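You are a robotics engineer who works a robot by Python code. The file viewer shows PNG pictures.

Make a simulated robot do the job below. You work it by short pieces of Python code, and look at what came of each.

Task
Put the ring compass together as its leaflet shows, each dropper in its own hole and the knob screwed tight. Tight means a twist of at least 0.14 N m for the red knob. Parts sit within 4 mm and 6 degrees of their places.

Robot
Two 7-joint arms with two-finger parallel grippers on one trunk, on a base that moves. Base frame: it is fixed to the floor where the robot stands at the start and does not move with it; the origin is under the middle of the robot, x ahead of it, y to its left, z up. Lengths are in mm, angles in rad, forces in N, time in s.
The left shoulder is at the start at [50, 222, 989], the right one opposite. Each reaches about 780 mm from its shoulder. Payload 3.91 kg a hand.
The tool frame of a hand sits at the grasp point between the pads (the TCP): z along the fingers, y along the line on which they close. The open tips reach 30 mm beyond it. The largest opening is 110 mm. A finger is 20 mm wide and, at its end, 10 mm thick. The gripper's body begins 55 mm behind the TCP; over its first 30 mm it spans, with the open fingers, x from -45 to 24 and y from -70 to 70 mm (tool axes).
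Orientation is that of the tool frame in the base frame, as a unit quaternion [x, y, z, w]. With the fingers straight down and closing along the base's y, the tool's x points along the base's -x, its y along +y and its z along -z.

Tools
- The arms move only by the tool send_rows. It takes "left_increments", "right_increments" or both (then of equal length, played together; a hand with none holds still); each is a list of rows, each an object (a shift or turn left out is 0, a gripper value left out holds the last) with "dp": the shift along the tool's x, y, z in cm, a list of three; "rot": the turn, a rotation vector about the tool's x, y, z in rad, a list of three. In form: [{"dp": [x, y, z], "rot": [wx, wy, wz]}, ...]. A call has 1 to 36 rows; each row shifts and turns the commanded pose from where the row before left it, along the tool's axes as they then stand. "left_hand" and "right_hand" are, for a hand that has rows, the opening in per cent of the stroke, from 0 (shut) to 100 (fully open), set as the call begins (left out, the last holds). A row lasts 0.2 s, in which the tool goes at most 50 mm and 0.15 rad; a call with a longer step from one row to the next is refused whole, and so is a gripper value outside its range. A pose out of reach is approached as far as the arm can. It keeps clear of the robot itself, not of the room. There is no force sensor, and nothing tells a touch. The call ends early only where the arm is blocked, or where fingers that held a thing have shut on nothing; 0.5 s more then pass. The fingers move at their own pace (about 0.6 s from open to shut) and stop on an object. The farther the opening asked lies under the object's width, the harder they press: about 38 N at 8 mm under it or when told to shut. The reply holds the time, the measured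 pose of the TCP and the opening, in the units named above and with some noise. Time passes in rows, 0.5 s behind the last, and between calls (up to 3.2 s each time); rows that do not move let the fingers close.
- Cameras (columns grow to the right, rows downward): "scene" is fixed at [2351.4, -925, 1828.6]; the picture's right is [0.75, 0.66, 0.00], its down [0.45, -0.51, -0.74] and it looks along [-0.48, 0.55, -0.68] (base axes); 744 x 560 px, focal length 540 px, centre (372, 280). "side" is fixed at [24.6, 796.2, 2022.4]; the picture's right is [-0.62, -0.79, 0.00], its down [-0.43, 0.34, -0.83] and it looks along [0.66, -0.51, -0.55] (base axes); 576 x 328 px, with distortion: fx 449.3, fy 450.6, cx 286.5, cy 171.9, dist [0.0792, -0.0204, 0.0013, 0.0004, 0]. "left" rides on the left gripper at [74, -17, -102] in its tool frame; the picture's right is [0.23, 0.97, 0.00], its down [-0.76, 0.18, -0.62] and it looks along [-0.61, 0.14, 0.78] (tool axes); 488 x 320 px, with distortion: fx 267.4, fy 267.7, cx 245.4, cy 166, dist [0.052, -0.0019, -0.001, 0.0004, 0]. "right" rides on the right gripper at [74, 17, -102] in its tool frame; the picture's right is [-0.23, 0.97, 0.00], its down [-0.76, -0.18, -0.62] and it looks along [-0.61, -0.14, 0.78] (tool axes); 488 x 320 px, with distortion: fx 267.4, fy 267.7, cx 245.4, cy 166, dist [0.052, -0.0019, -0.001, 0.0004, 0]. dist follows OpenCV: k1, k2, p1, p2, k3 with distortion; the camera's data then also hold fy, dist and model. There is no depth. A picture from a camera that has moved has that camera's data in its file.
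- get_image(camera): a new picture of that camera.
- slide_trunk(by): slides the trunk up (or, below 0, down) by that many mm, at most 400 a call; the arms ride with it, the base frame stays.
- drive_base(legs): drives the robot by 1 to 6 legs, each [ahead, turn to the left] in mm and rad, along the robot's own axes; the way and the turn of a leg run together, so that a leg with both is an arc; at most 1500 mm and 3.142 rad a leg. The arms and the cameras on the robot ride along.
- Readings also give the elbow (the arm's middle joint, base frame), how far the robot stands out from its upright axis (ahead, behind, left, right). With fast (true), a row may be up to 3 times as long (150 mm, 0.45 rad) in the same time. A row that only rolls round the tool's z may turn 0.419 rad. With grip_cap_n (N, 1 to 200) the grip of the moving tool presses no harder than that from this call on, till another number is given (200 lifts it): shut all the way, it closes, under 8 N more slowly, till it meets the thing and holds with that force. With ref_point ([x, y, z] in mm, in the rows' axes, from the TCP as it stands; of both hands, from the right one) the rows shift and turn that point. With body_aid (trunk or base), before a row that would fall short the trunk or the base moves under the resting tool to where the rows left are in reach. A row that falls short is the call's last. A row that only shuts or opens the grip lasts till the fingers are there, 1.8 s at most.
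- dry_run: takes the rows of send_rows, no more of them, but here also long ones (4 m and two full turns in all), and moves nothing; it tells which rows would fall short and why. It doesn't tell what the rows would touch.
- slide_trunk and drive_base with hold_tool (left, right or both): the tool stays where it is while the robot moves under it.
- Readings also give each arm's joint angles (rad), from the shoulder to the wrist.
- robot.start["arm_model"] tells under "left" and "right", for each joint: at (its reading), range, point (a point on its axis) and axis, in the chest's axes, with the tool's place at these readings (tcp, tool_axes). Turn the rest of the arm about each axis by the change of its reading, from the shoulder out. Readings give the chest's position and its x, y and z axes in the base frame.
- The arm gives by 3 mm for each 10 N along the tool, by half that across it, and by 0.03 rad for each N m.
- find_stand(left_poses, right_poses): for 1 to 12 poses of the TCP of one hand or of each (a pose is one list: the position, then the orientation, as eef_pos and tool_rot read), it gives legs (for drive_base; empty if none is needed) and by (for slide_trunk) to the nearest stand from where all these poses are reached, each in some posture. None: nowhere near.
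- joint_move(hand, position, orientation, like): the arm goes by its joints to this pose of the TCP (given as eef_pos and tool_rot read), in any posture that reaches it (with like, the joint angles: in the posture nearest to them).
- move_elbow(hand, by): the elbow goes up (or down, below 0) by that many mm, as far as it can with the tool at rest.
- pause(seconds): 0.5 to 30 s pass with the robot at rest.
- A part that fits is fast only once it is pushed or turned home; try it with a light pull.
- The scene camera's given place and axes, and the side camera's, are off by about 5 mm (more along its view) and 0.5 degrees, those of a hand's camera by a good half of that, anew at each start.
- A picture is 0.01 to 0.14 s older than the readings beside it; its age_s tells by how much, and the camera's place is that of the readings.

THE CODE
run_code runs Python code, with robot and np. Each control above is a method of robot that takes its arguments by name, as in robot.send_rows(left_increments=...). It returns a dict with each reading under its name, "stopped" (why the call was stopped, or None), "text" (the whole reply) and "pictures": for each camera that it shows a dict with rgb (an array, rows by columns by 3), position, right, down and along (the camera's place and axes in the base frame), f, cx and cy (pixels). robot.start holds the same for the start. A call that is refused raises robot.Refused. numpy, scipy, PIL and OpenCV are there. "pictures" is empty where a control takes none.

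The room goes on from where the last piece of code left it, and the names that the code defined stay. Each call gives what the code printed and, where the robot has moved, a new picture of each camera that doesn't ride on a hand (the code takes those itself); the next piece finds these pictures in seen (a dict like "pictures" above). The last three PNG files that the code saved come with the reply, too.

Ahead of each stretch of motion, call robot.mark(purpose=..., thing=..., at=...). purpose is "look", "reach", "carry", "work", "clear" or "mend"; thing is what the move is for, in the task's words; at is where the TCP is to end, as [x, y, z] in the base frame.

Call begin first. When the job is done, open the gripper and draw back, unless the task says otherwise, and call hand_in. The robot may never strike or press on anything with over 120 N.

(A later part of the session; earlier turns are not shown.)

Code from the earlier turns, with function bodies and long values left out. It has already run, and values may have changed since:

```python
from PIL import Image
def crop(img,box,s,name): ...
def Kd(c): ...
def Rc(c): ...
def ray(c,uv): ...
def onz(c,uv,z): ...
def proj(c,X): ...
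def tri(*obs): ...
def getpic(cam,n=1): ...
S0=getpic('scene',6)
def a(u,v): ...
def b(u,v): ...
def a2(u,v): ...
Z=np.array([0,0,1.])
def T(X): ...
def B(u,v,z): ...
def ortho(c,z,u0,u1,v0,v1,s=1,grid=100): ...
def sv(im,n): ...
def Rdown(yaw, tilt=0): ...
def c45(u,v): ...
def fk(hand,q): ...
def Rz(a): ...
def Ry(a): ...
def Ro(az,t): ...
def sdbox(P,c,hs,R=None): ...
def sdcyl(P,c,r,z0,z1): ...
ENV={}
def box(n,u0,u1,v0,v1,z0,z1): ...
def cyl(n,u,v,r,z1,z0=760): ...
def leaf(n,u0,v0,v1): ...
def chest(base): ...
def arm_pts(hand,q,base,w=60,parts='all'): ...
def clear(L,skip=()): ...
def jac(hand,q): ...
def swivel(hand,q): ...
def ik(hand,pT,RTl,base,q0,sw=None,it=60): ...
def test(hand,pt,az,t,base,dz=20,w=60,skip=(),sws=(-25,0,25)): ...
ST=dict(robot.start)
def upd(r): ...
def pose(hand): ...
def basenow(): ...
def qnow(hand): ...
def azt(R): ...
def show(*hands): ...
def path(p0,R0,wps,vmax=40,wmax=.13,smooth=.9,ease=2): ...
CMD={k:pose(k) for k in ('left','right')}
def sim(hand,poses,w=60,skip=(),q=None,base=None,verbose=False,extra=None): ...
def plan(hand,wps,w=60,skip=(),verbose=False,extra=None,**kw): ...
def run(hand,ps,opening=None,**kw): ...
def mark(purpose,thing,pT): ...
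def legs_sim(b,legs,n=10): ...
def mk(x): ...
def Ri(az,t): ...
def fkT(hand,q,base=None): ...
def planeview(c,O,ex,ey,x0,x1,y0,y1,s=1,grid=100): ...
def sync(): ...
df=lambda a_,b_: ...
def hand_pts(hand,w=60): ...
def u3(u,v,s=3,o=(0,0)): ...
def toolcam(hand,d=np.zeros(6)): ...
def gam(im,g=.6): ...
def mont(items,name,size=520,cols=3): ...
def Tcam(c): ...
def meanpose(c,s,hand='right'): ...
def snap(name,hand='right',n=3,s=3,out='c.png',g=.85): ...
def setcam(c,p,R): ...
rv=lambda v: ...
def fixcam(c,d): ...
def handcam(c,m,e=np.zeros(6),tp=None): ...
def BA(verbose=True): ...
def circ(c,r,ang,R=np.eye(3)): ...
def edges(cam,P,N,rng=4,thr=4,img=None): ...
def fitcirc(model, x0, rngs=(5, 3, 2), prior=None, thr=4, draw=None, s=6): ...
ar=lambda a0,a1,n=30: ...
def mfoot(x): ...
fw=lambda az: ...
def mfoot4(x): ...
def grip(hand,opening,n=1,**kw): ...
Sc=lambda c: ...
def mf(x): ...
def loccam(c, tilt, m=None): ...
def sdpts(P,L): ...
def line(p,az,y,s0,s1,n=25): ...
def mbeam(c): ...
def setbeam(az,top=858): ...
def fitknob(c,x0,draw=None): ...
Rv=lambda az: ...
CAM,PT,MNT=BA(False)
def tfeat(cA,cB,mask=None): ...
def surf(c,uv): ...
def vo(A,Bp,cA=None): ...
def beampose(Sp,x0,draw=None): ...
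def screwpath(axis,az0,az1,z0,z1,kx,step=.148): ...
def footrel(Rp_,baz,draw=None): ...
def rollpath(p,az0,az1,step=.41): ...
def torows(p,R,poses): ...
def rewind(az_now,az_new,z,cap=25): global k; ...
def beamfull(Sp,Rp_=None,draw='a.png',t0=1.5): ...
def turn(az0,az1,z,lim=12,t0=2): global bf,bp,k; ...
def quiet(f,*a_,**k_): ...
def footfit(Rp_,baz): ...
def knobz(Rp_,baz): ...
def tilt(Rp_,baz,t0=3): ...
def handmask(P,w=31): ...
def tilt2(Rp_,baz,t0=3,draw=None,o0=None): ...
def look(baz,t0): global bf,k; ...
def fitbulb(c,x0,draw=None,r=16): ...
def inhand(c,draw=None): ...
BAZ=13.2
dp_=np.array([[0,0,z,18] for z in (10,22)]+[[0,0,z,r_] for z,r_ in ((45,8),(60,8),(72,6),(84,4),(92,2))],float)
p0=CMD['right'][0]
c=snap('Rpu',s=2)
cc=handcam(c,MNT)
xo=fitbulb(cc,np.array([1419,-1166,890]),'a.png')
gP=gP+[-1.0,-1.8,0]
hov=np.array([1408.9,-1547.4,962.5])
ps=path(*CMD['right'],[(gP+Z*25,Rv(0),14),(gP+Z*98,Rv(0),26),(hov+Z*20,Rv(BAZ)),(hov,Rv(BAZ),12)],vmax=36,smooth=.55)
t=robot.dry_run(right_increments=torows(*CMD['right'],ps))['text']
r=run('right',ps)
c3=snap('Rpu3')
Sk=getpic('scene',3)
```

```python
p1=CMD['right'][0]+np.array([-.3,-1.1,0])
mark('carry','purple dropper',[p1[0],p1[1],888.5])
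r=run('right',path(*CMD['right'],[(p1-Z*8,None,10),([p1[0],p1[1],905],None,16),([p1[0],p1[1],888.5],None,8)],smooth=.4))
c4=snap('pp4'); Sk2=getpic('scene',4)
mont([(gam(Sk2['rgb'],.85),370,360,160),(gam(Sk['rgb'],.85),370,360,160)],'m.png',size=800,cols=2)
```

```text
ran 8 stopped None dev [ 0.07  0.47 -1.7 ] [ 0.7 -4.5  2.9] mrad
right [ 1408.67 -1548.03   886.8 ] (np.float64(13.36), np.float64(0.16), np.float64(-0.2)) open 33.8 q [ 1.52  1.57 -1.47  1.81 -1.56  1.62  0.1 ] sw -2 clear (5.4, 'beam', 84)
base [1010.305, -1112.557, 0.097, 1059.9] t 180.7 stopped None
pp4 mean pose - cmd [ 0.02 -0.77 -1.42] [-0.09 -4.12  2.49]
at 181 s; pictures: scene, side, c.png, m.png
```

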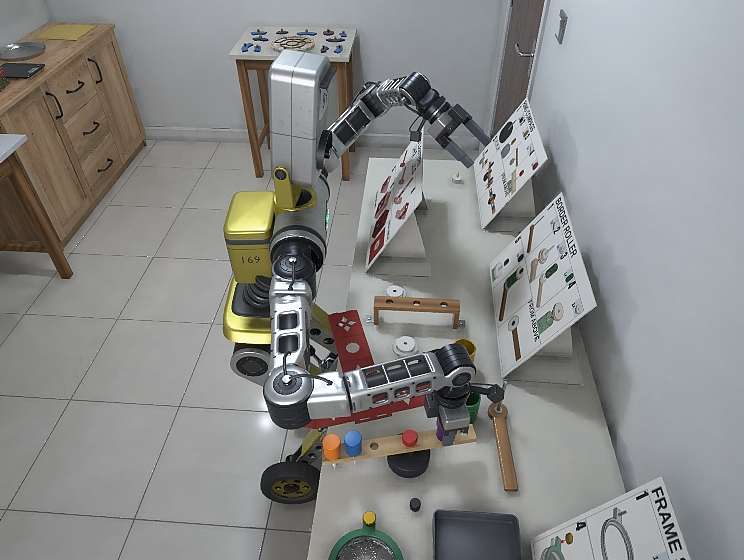

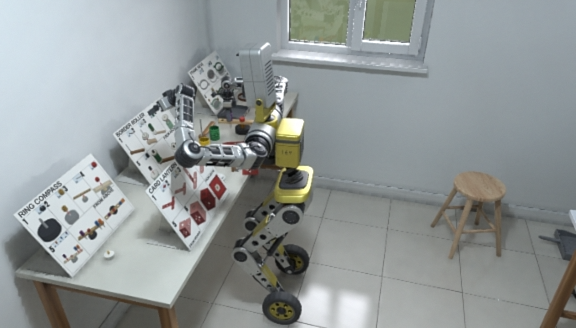

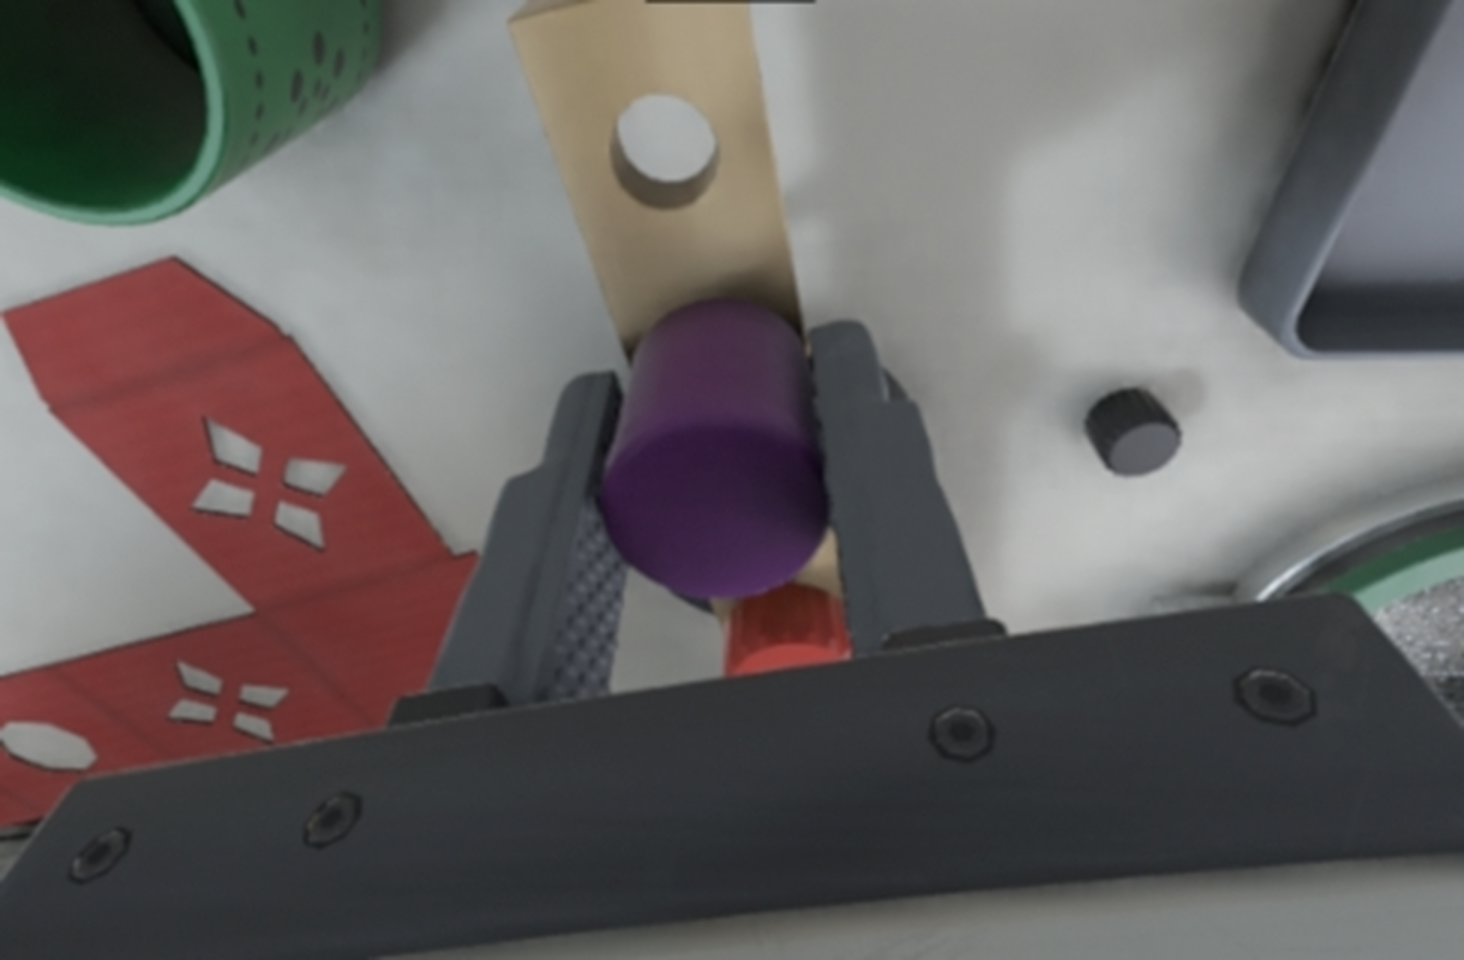

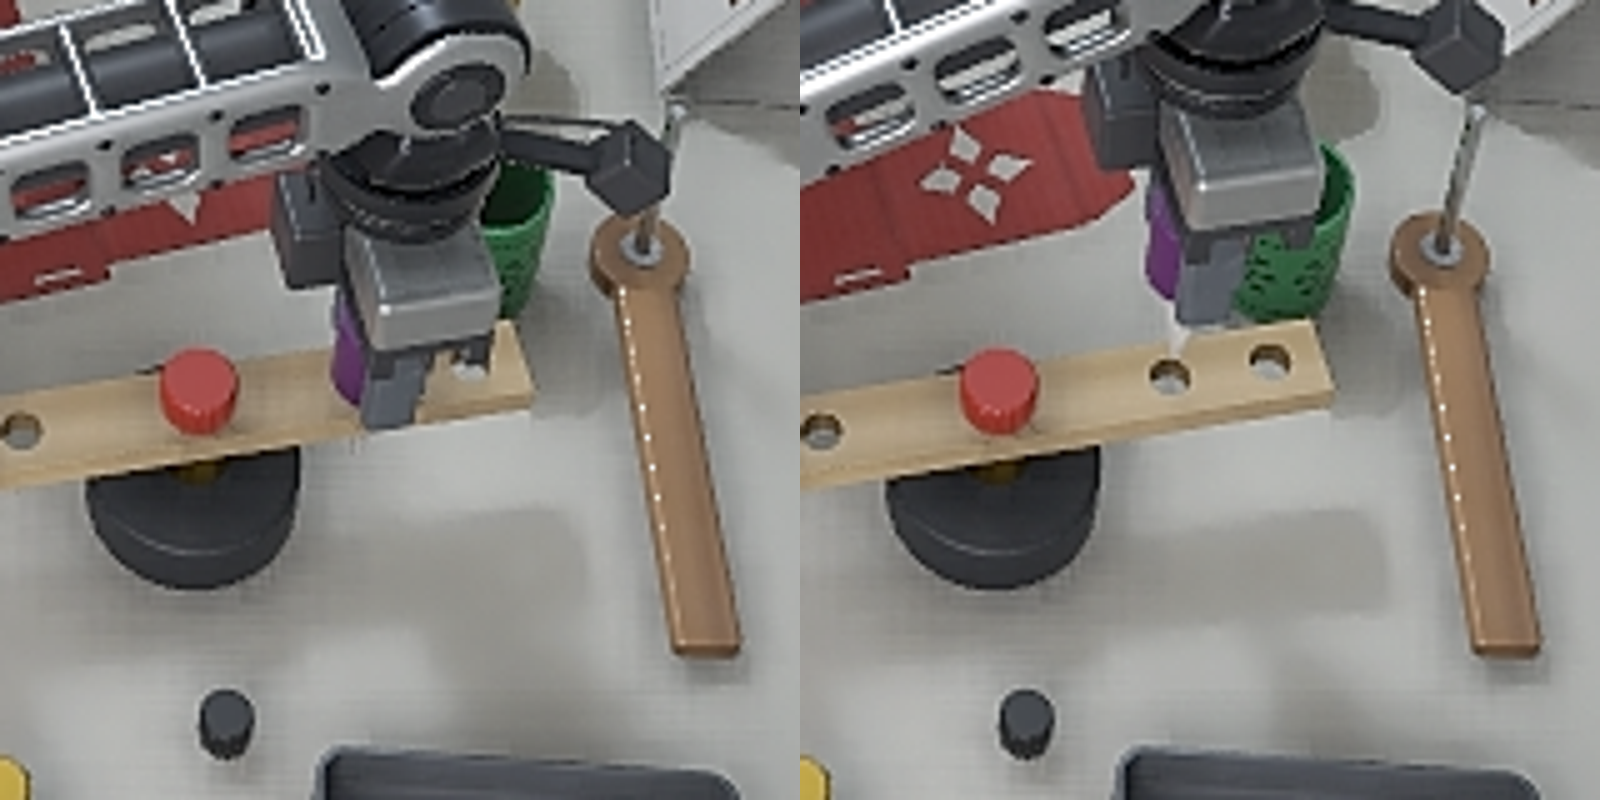

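```python
pE=[1340,-1400,1010]
mark('clear','purple dropper',pE)
grip('right',56)
c5=snap('pp5')
p1=CMD['right'][0]
ps=plan('right',[(p1+Z*85,None,25),(pE,Rv(5),35)],w=56,smooth=.6)
```

```text
right [ 1408.53 -1548.05   886.8 ] (np.float64(13.36), np.float64(0.16), np.float64(-0.2)) open 55.8 q [ 1.52  1.57 -1.47  1.81 -1.56  1.62  0.1 ] sw -2 clear (13.0, 'beam', 84)
base [1010.305, -1112.557, 0.097, 1059.9] t 181.3 stopped None
pp5 mean pose - cmd [-0.08 -0.82 -1.47] [-0.12 -4.11  2.46]
sim right 11 rows worst (19.8, 'beam', 84, 0) err 0.0 q end [ 1.78  1.38 -1.24  2.2  -1.21  1.97  0.91] sw -14
dry: every row is in reach
at 181 s; pictures: scene, side, c.png
```

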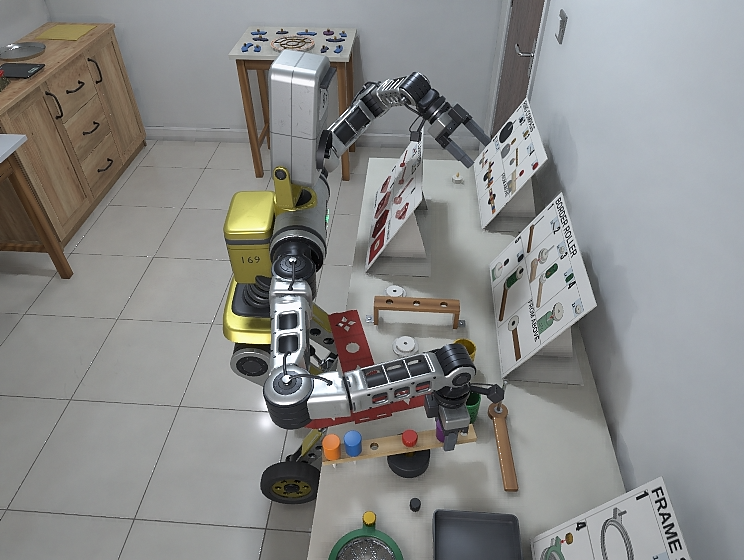

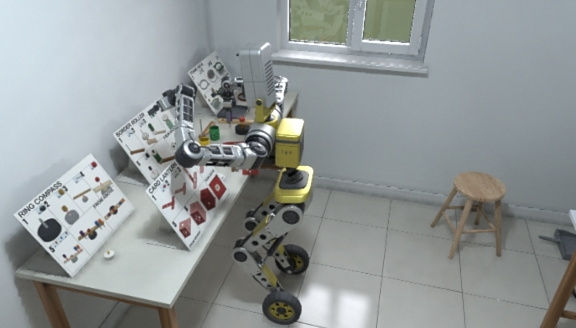

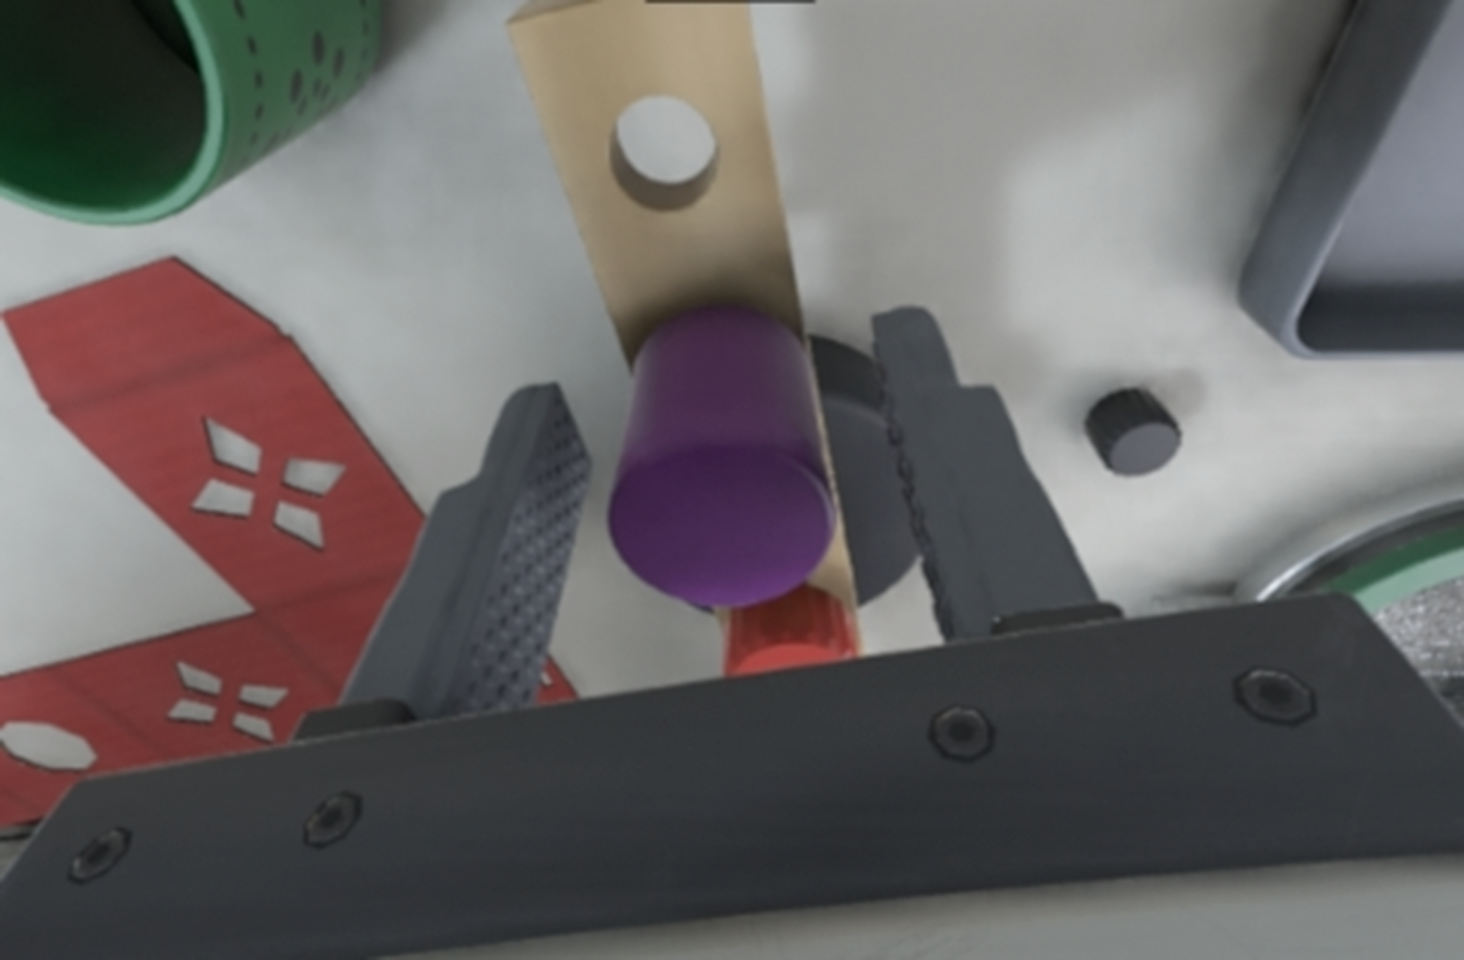

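```python
r=run('right',ps)
SF=getpic('scene',8); cF=snap('final')
crop(gam(SF['rgb'],.85),(305,405,495,505),8,'m.png')
print(type(S0), S0.keys() if isinstance(S0,dict) else None)
```

```text
ran 11 stopped None dev [ 0.72 -1.04 -2.3 ] [ 1.6 -0.4 10.7] mrad
right [ 1340.72 -1401.04  1007.7 ] (np.float64(5.61), np.float64(-0.04), np.float64(-0.11)) open 55.8 q [ 1.82  1.39 -1.29  2.2  -1.21  1.96  0.89] sw -13 clear (143.6, 'orangeP', 6)
base [1011.124, -1112.802, 0.097, 1060.0] t 184.0 stopped None
final mean pose - cmd [-0.16 -1.99 -1.9 ] [0.7  0.67 9.44]
<class 'dict'> dict_keys(['position', 'right', 'down', 'along', 'f', 'cx', 'cy', 'age_s', 'rgb', 'ims'])
at 184 s; pictures: scene, side, c.png, m.png
```

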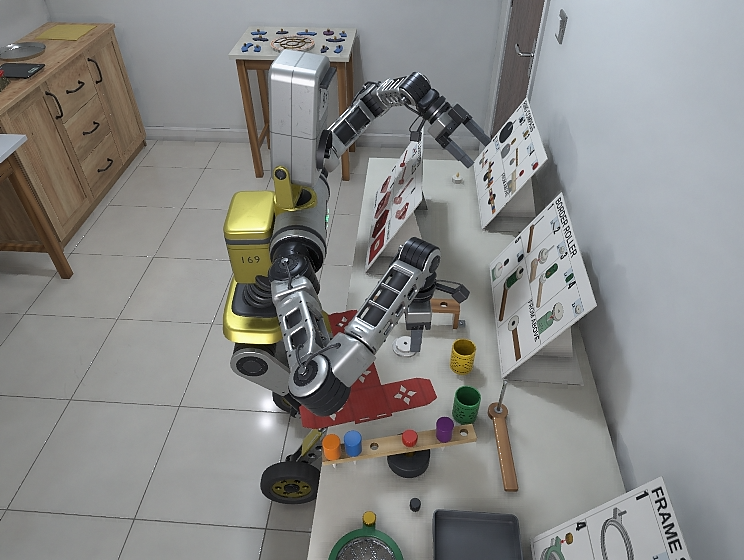

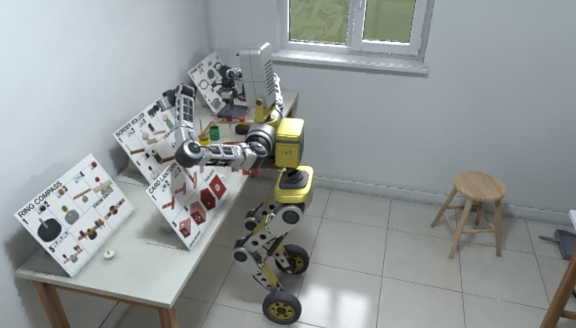

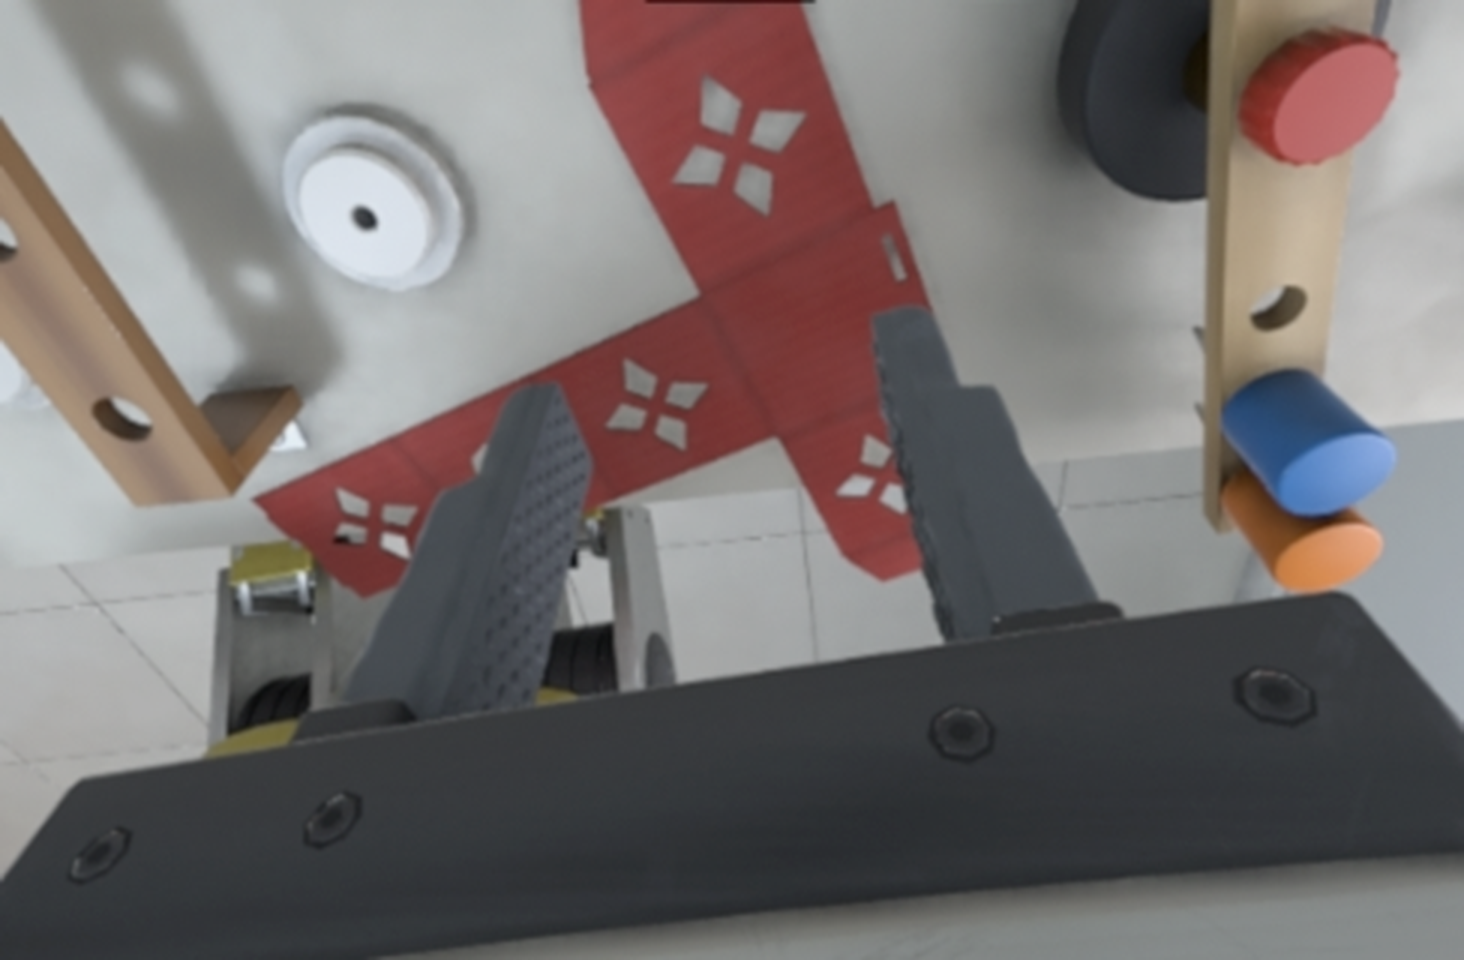

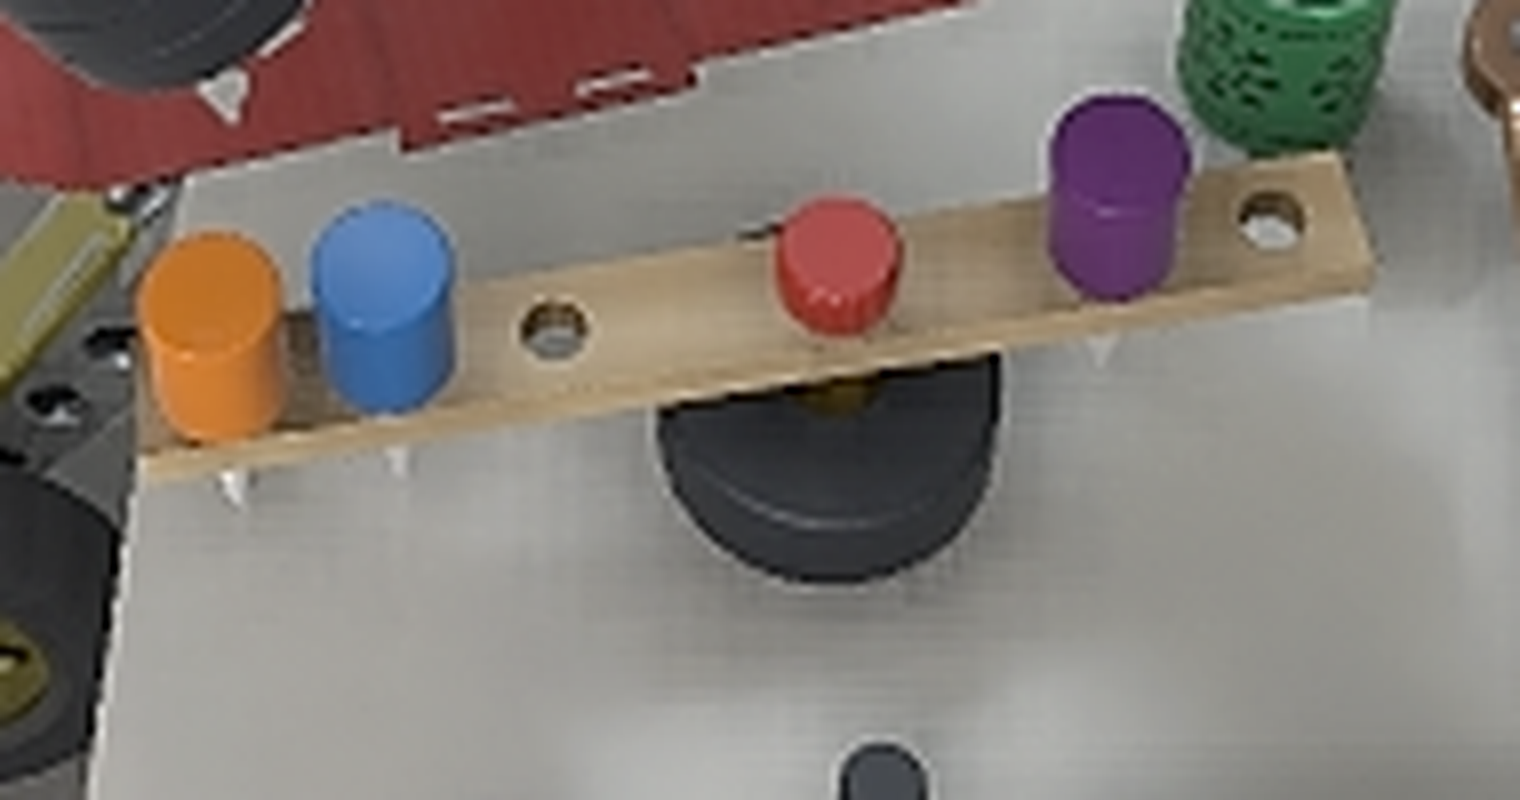

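```python
a=np.array(Image.fromarray(S0['rgb']).crop((290,90,640,560)).resize((875,1175),Image.BICUBIC))
b=np.array(Image.fromarray(SF['rgb']).crop((290,90,640,560)).resize((875,1175),Image.BICUBIC))
sv(np.hstack([a,b]),'m.png')
sd=getpic('side',16)
import cv2
src=np.float32([[13,212],[88,153],[133,209],[71,277]]); dst=np.float32([[0,0],[1200,0],[1200,850],[0,850]])
sv(cv2.warpPerspective(sd['rgb'],cv2.getPerspectiveTransform(src,dst),(1200,850),flags=cv2.INTER_CUBIC),'l.png')
cl=getpic('left',4); crop(cl['rgb'],(0,0,488,320),3,'c.png')
```

```text
at 184 s; pictures: m.png, l.png, c.png
```

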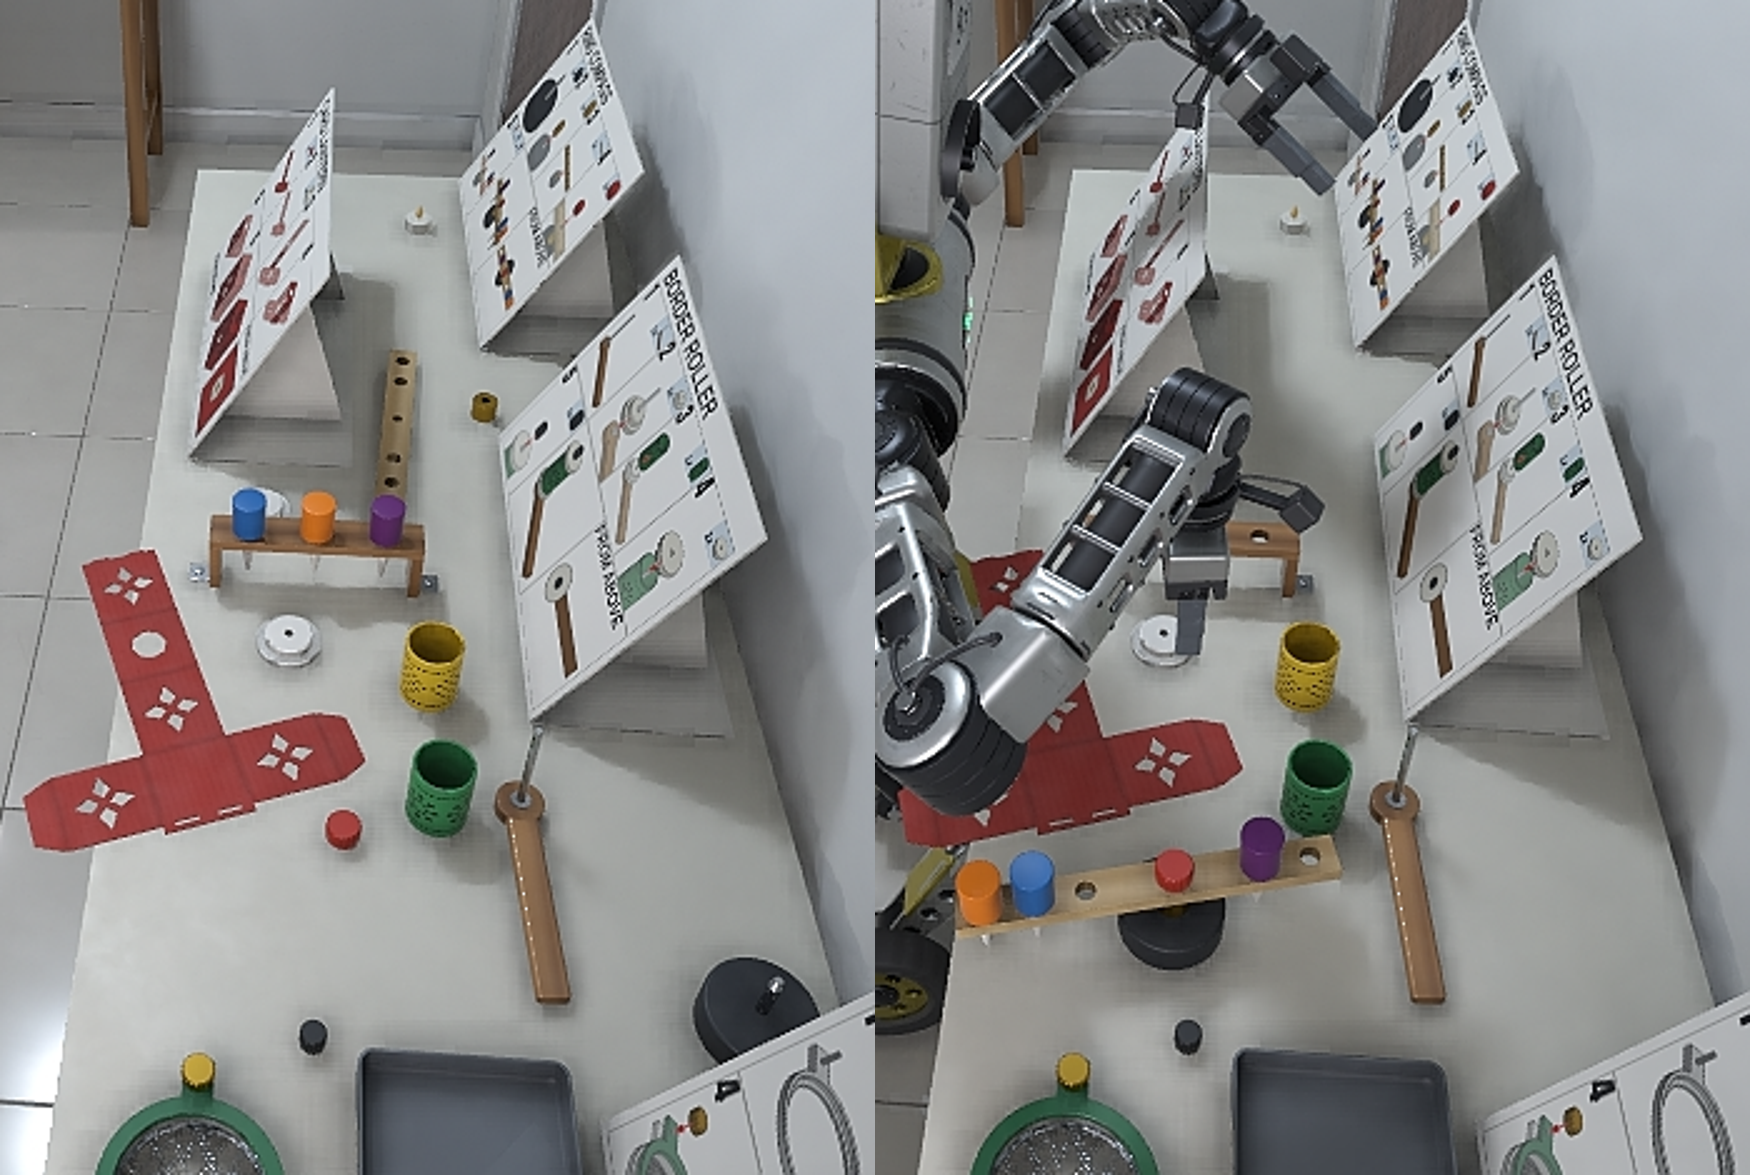

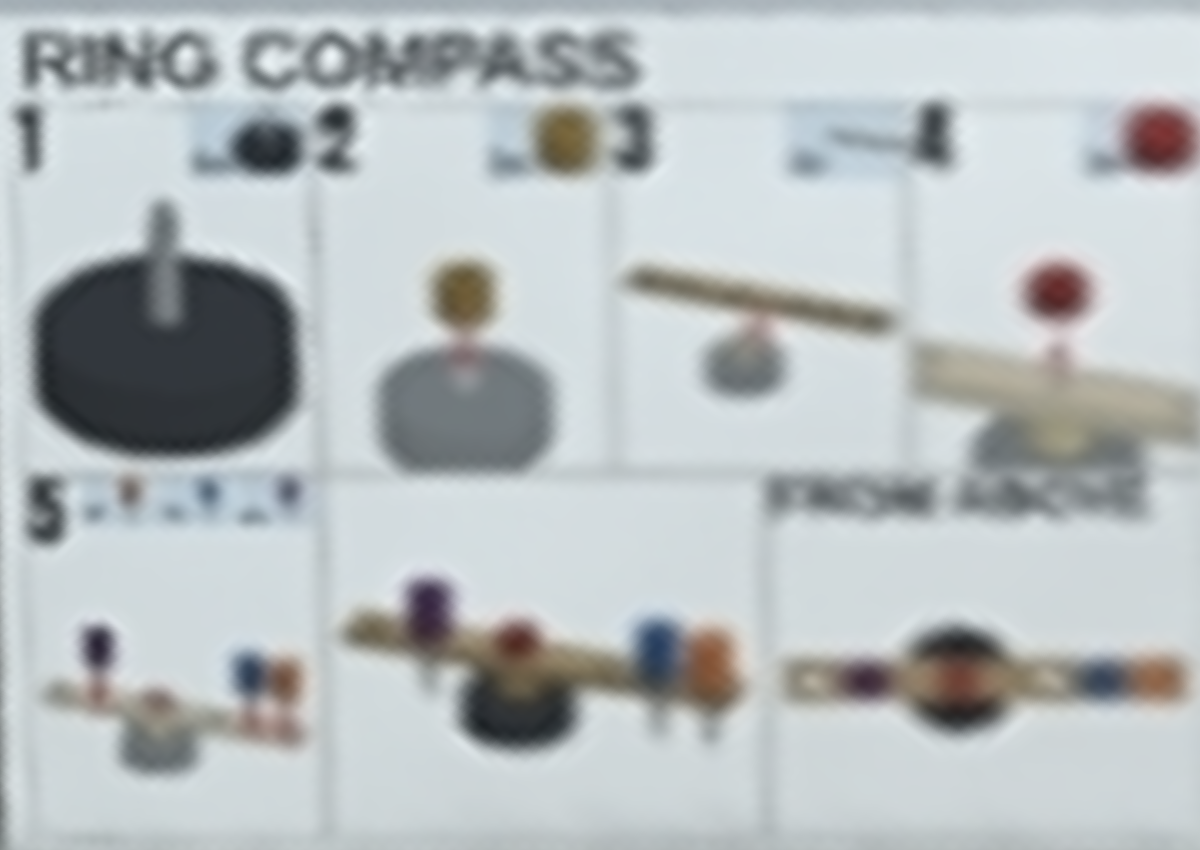

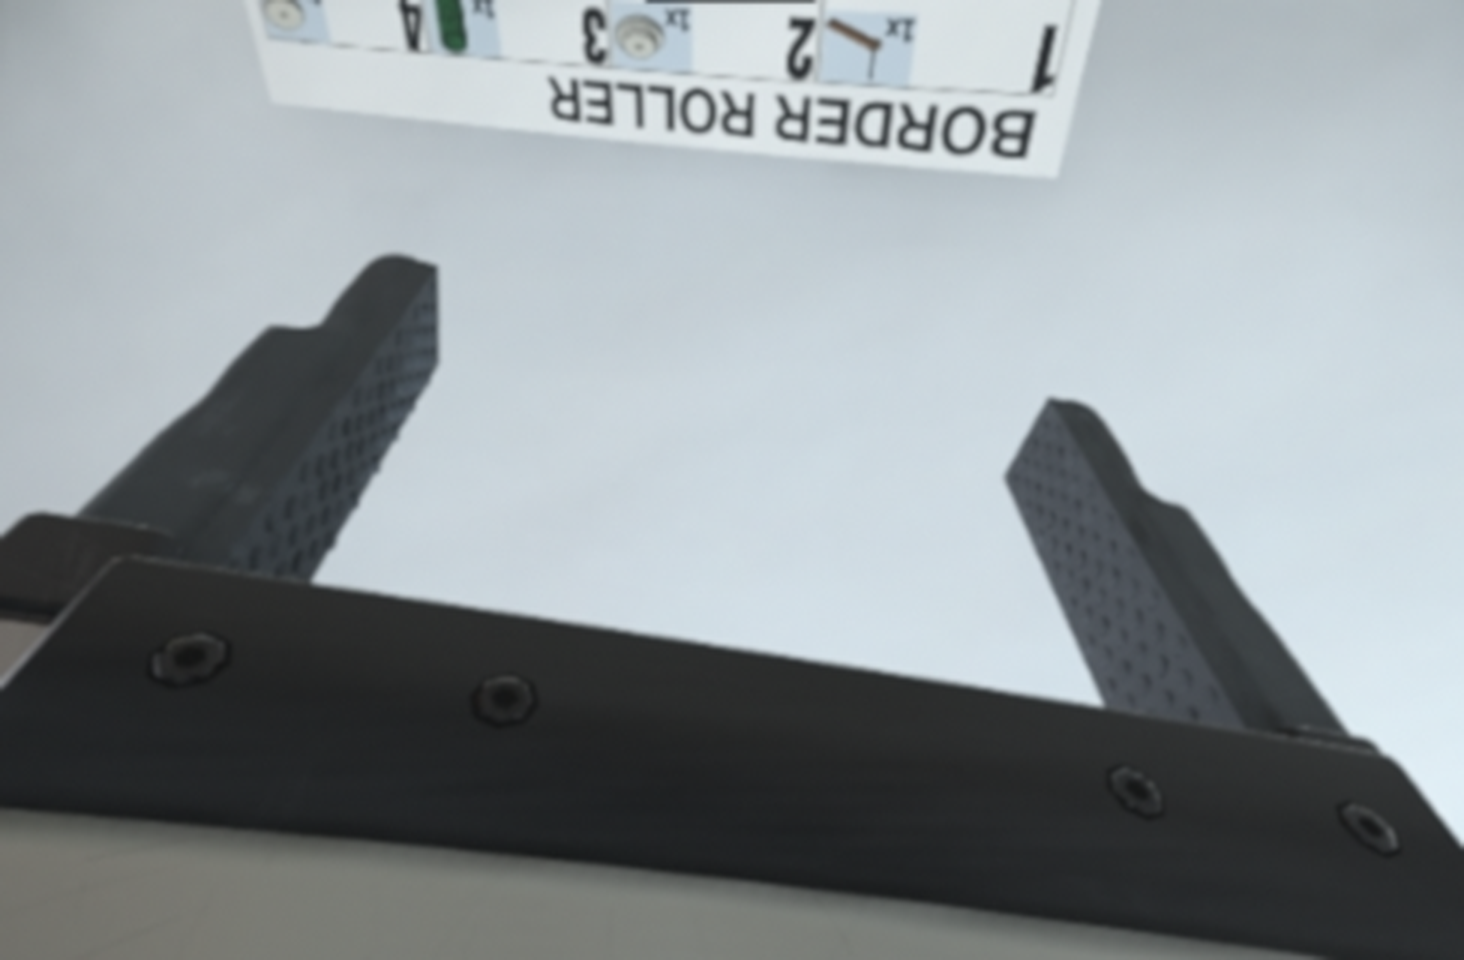

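Request:
hand_in()

```text
Handed in.
```

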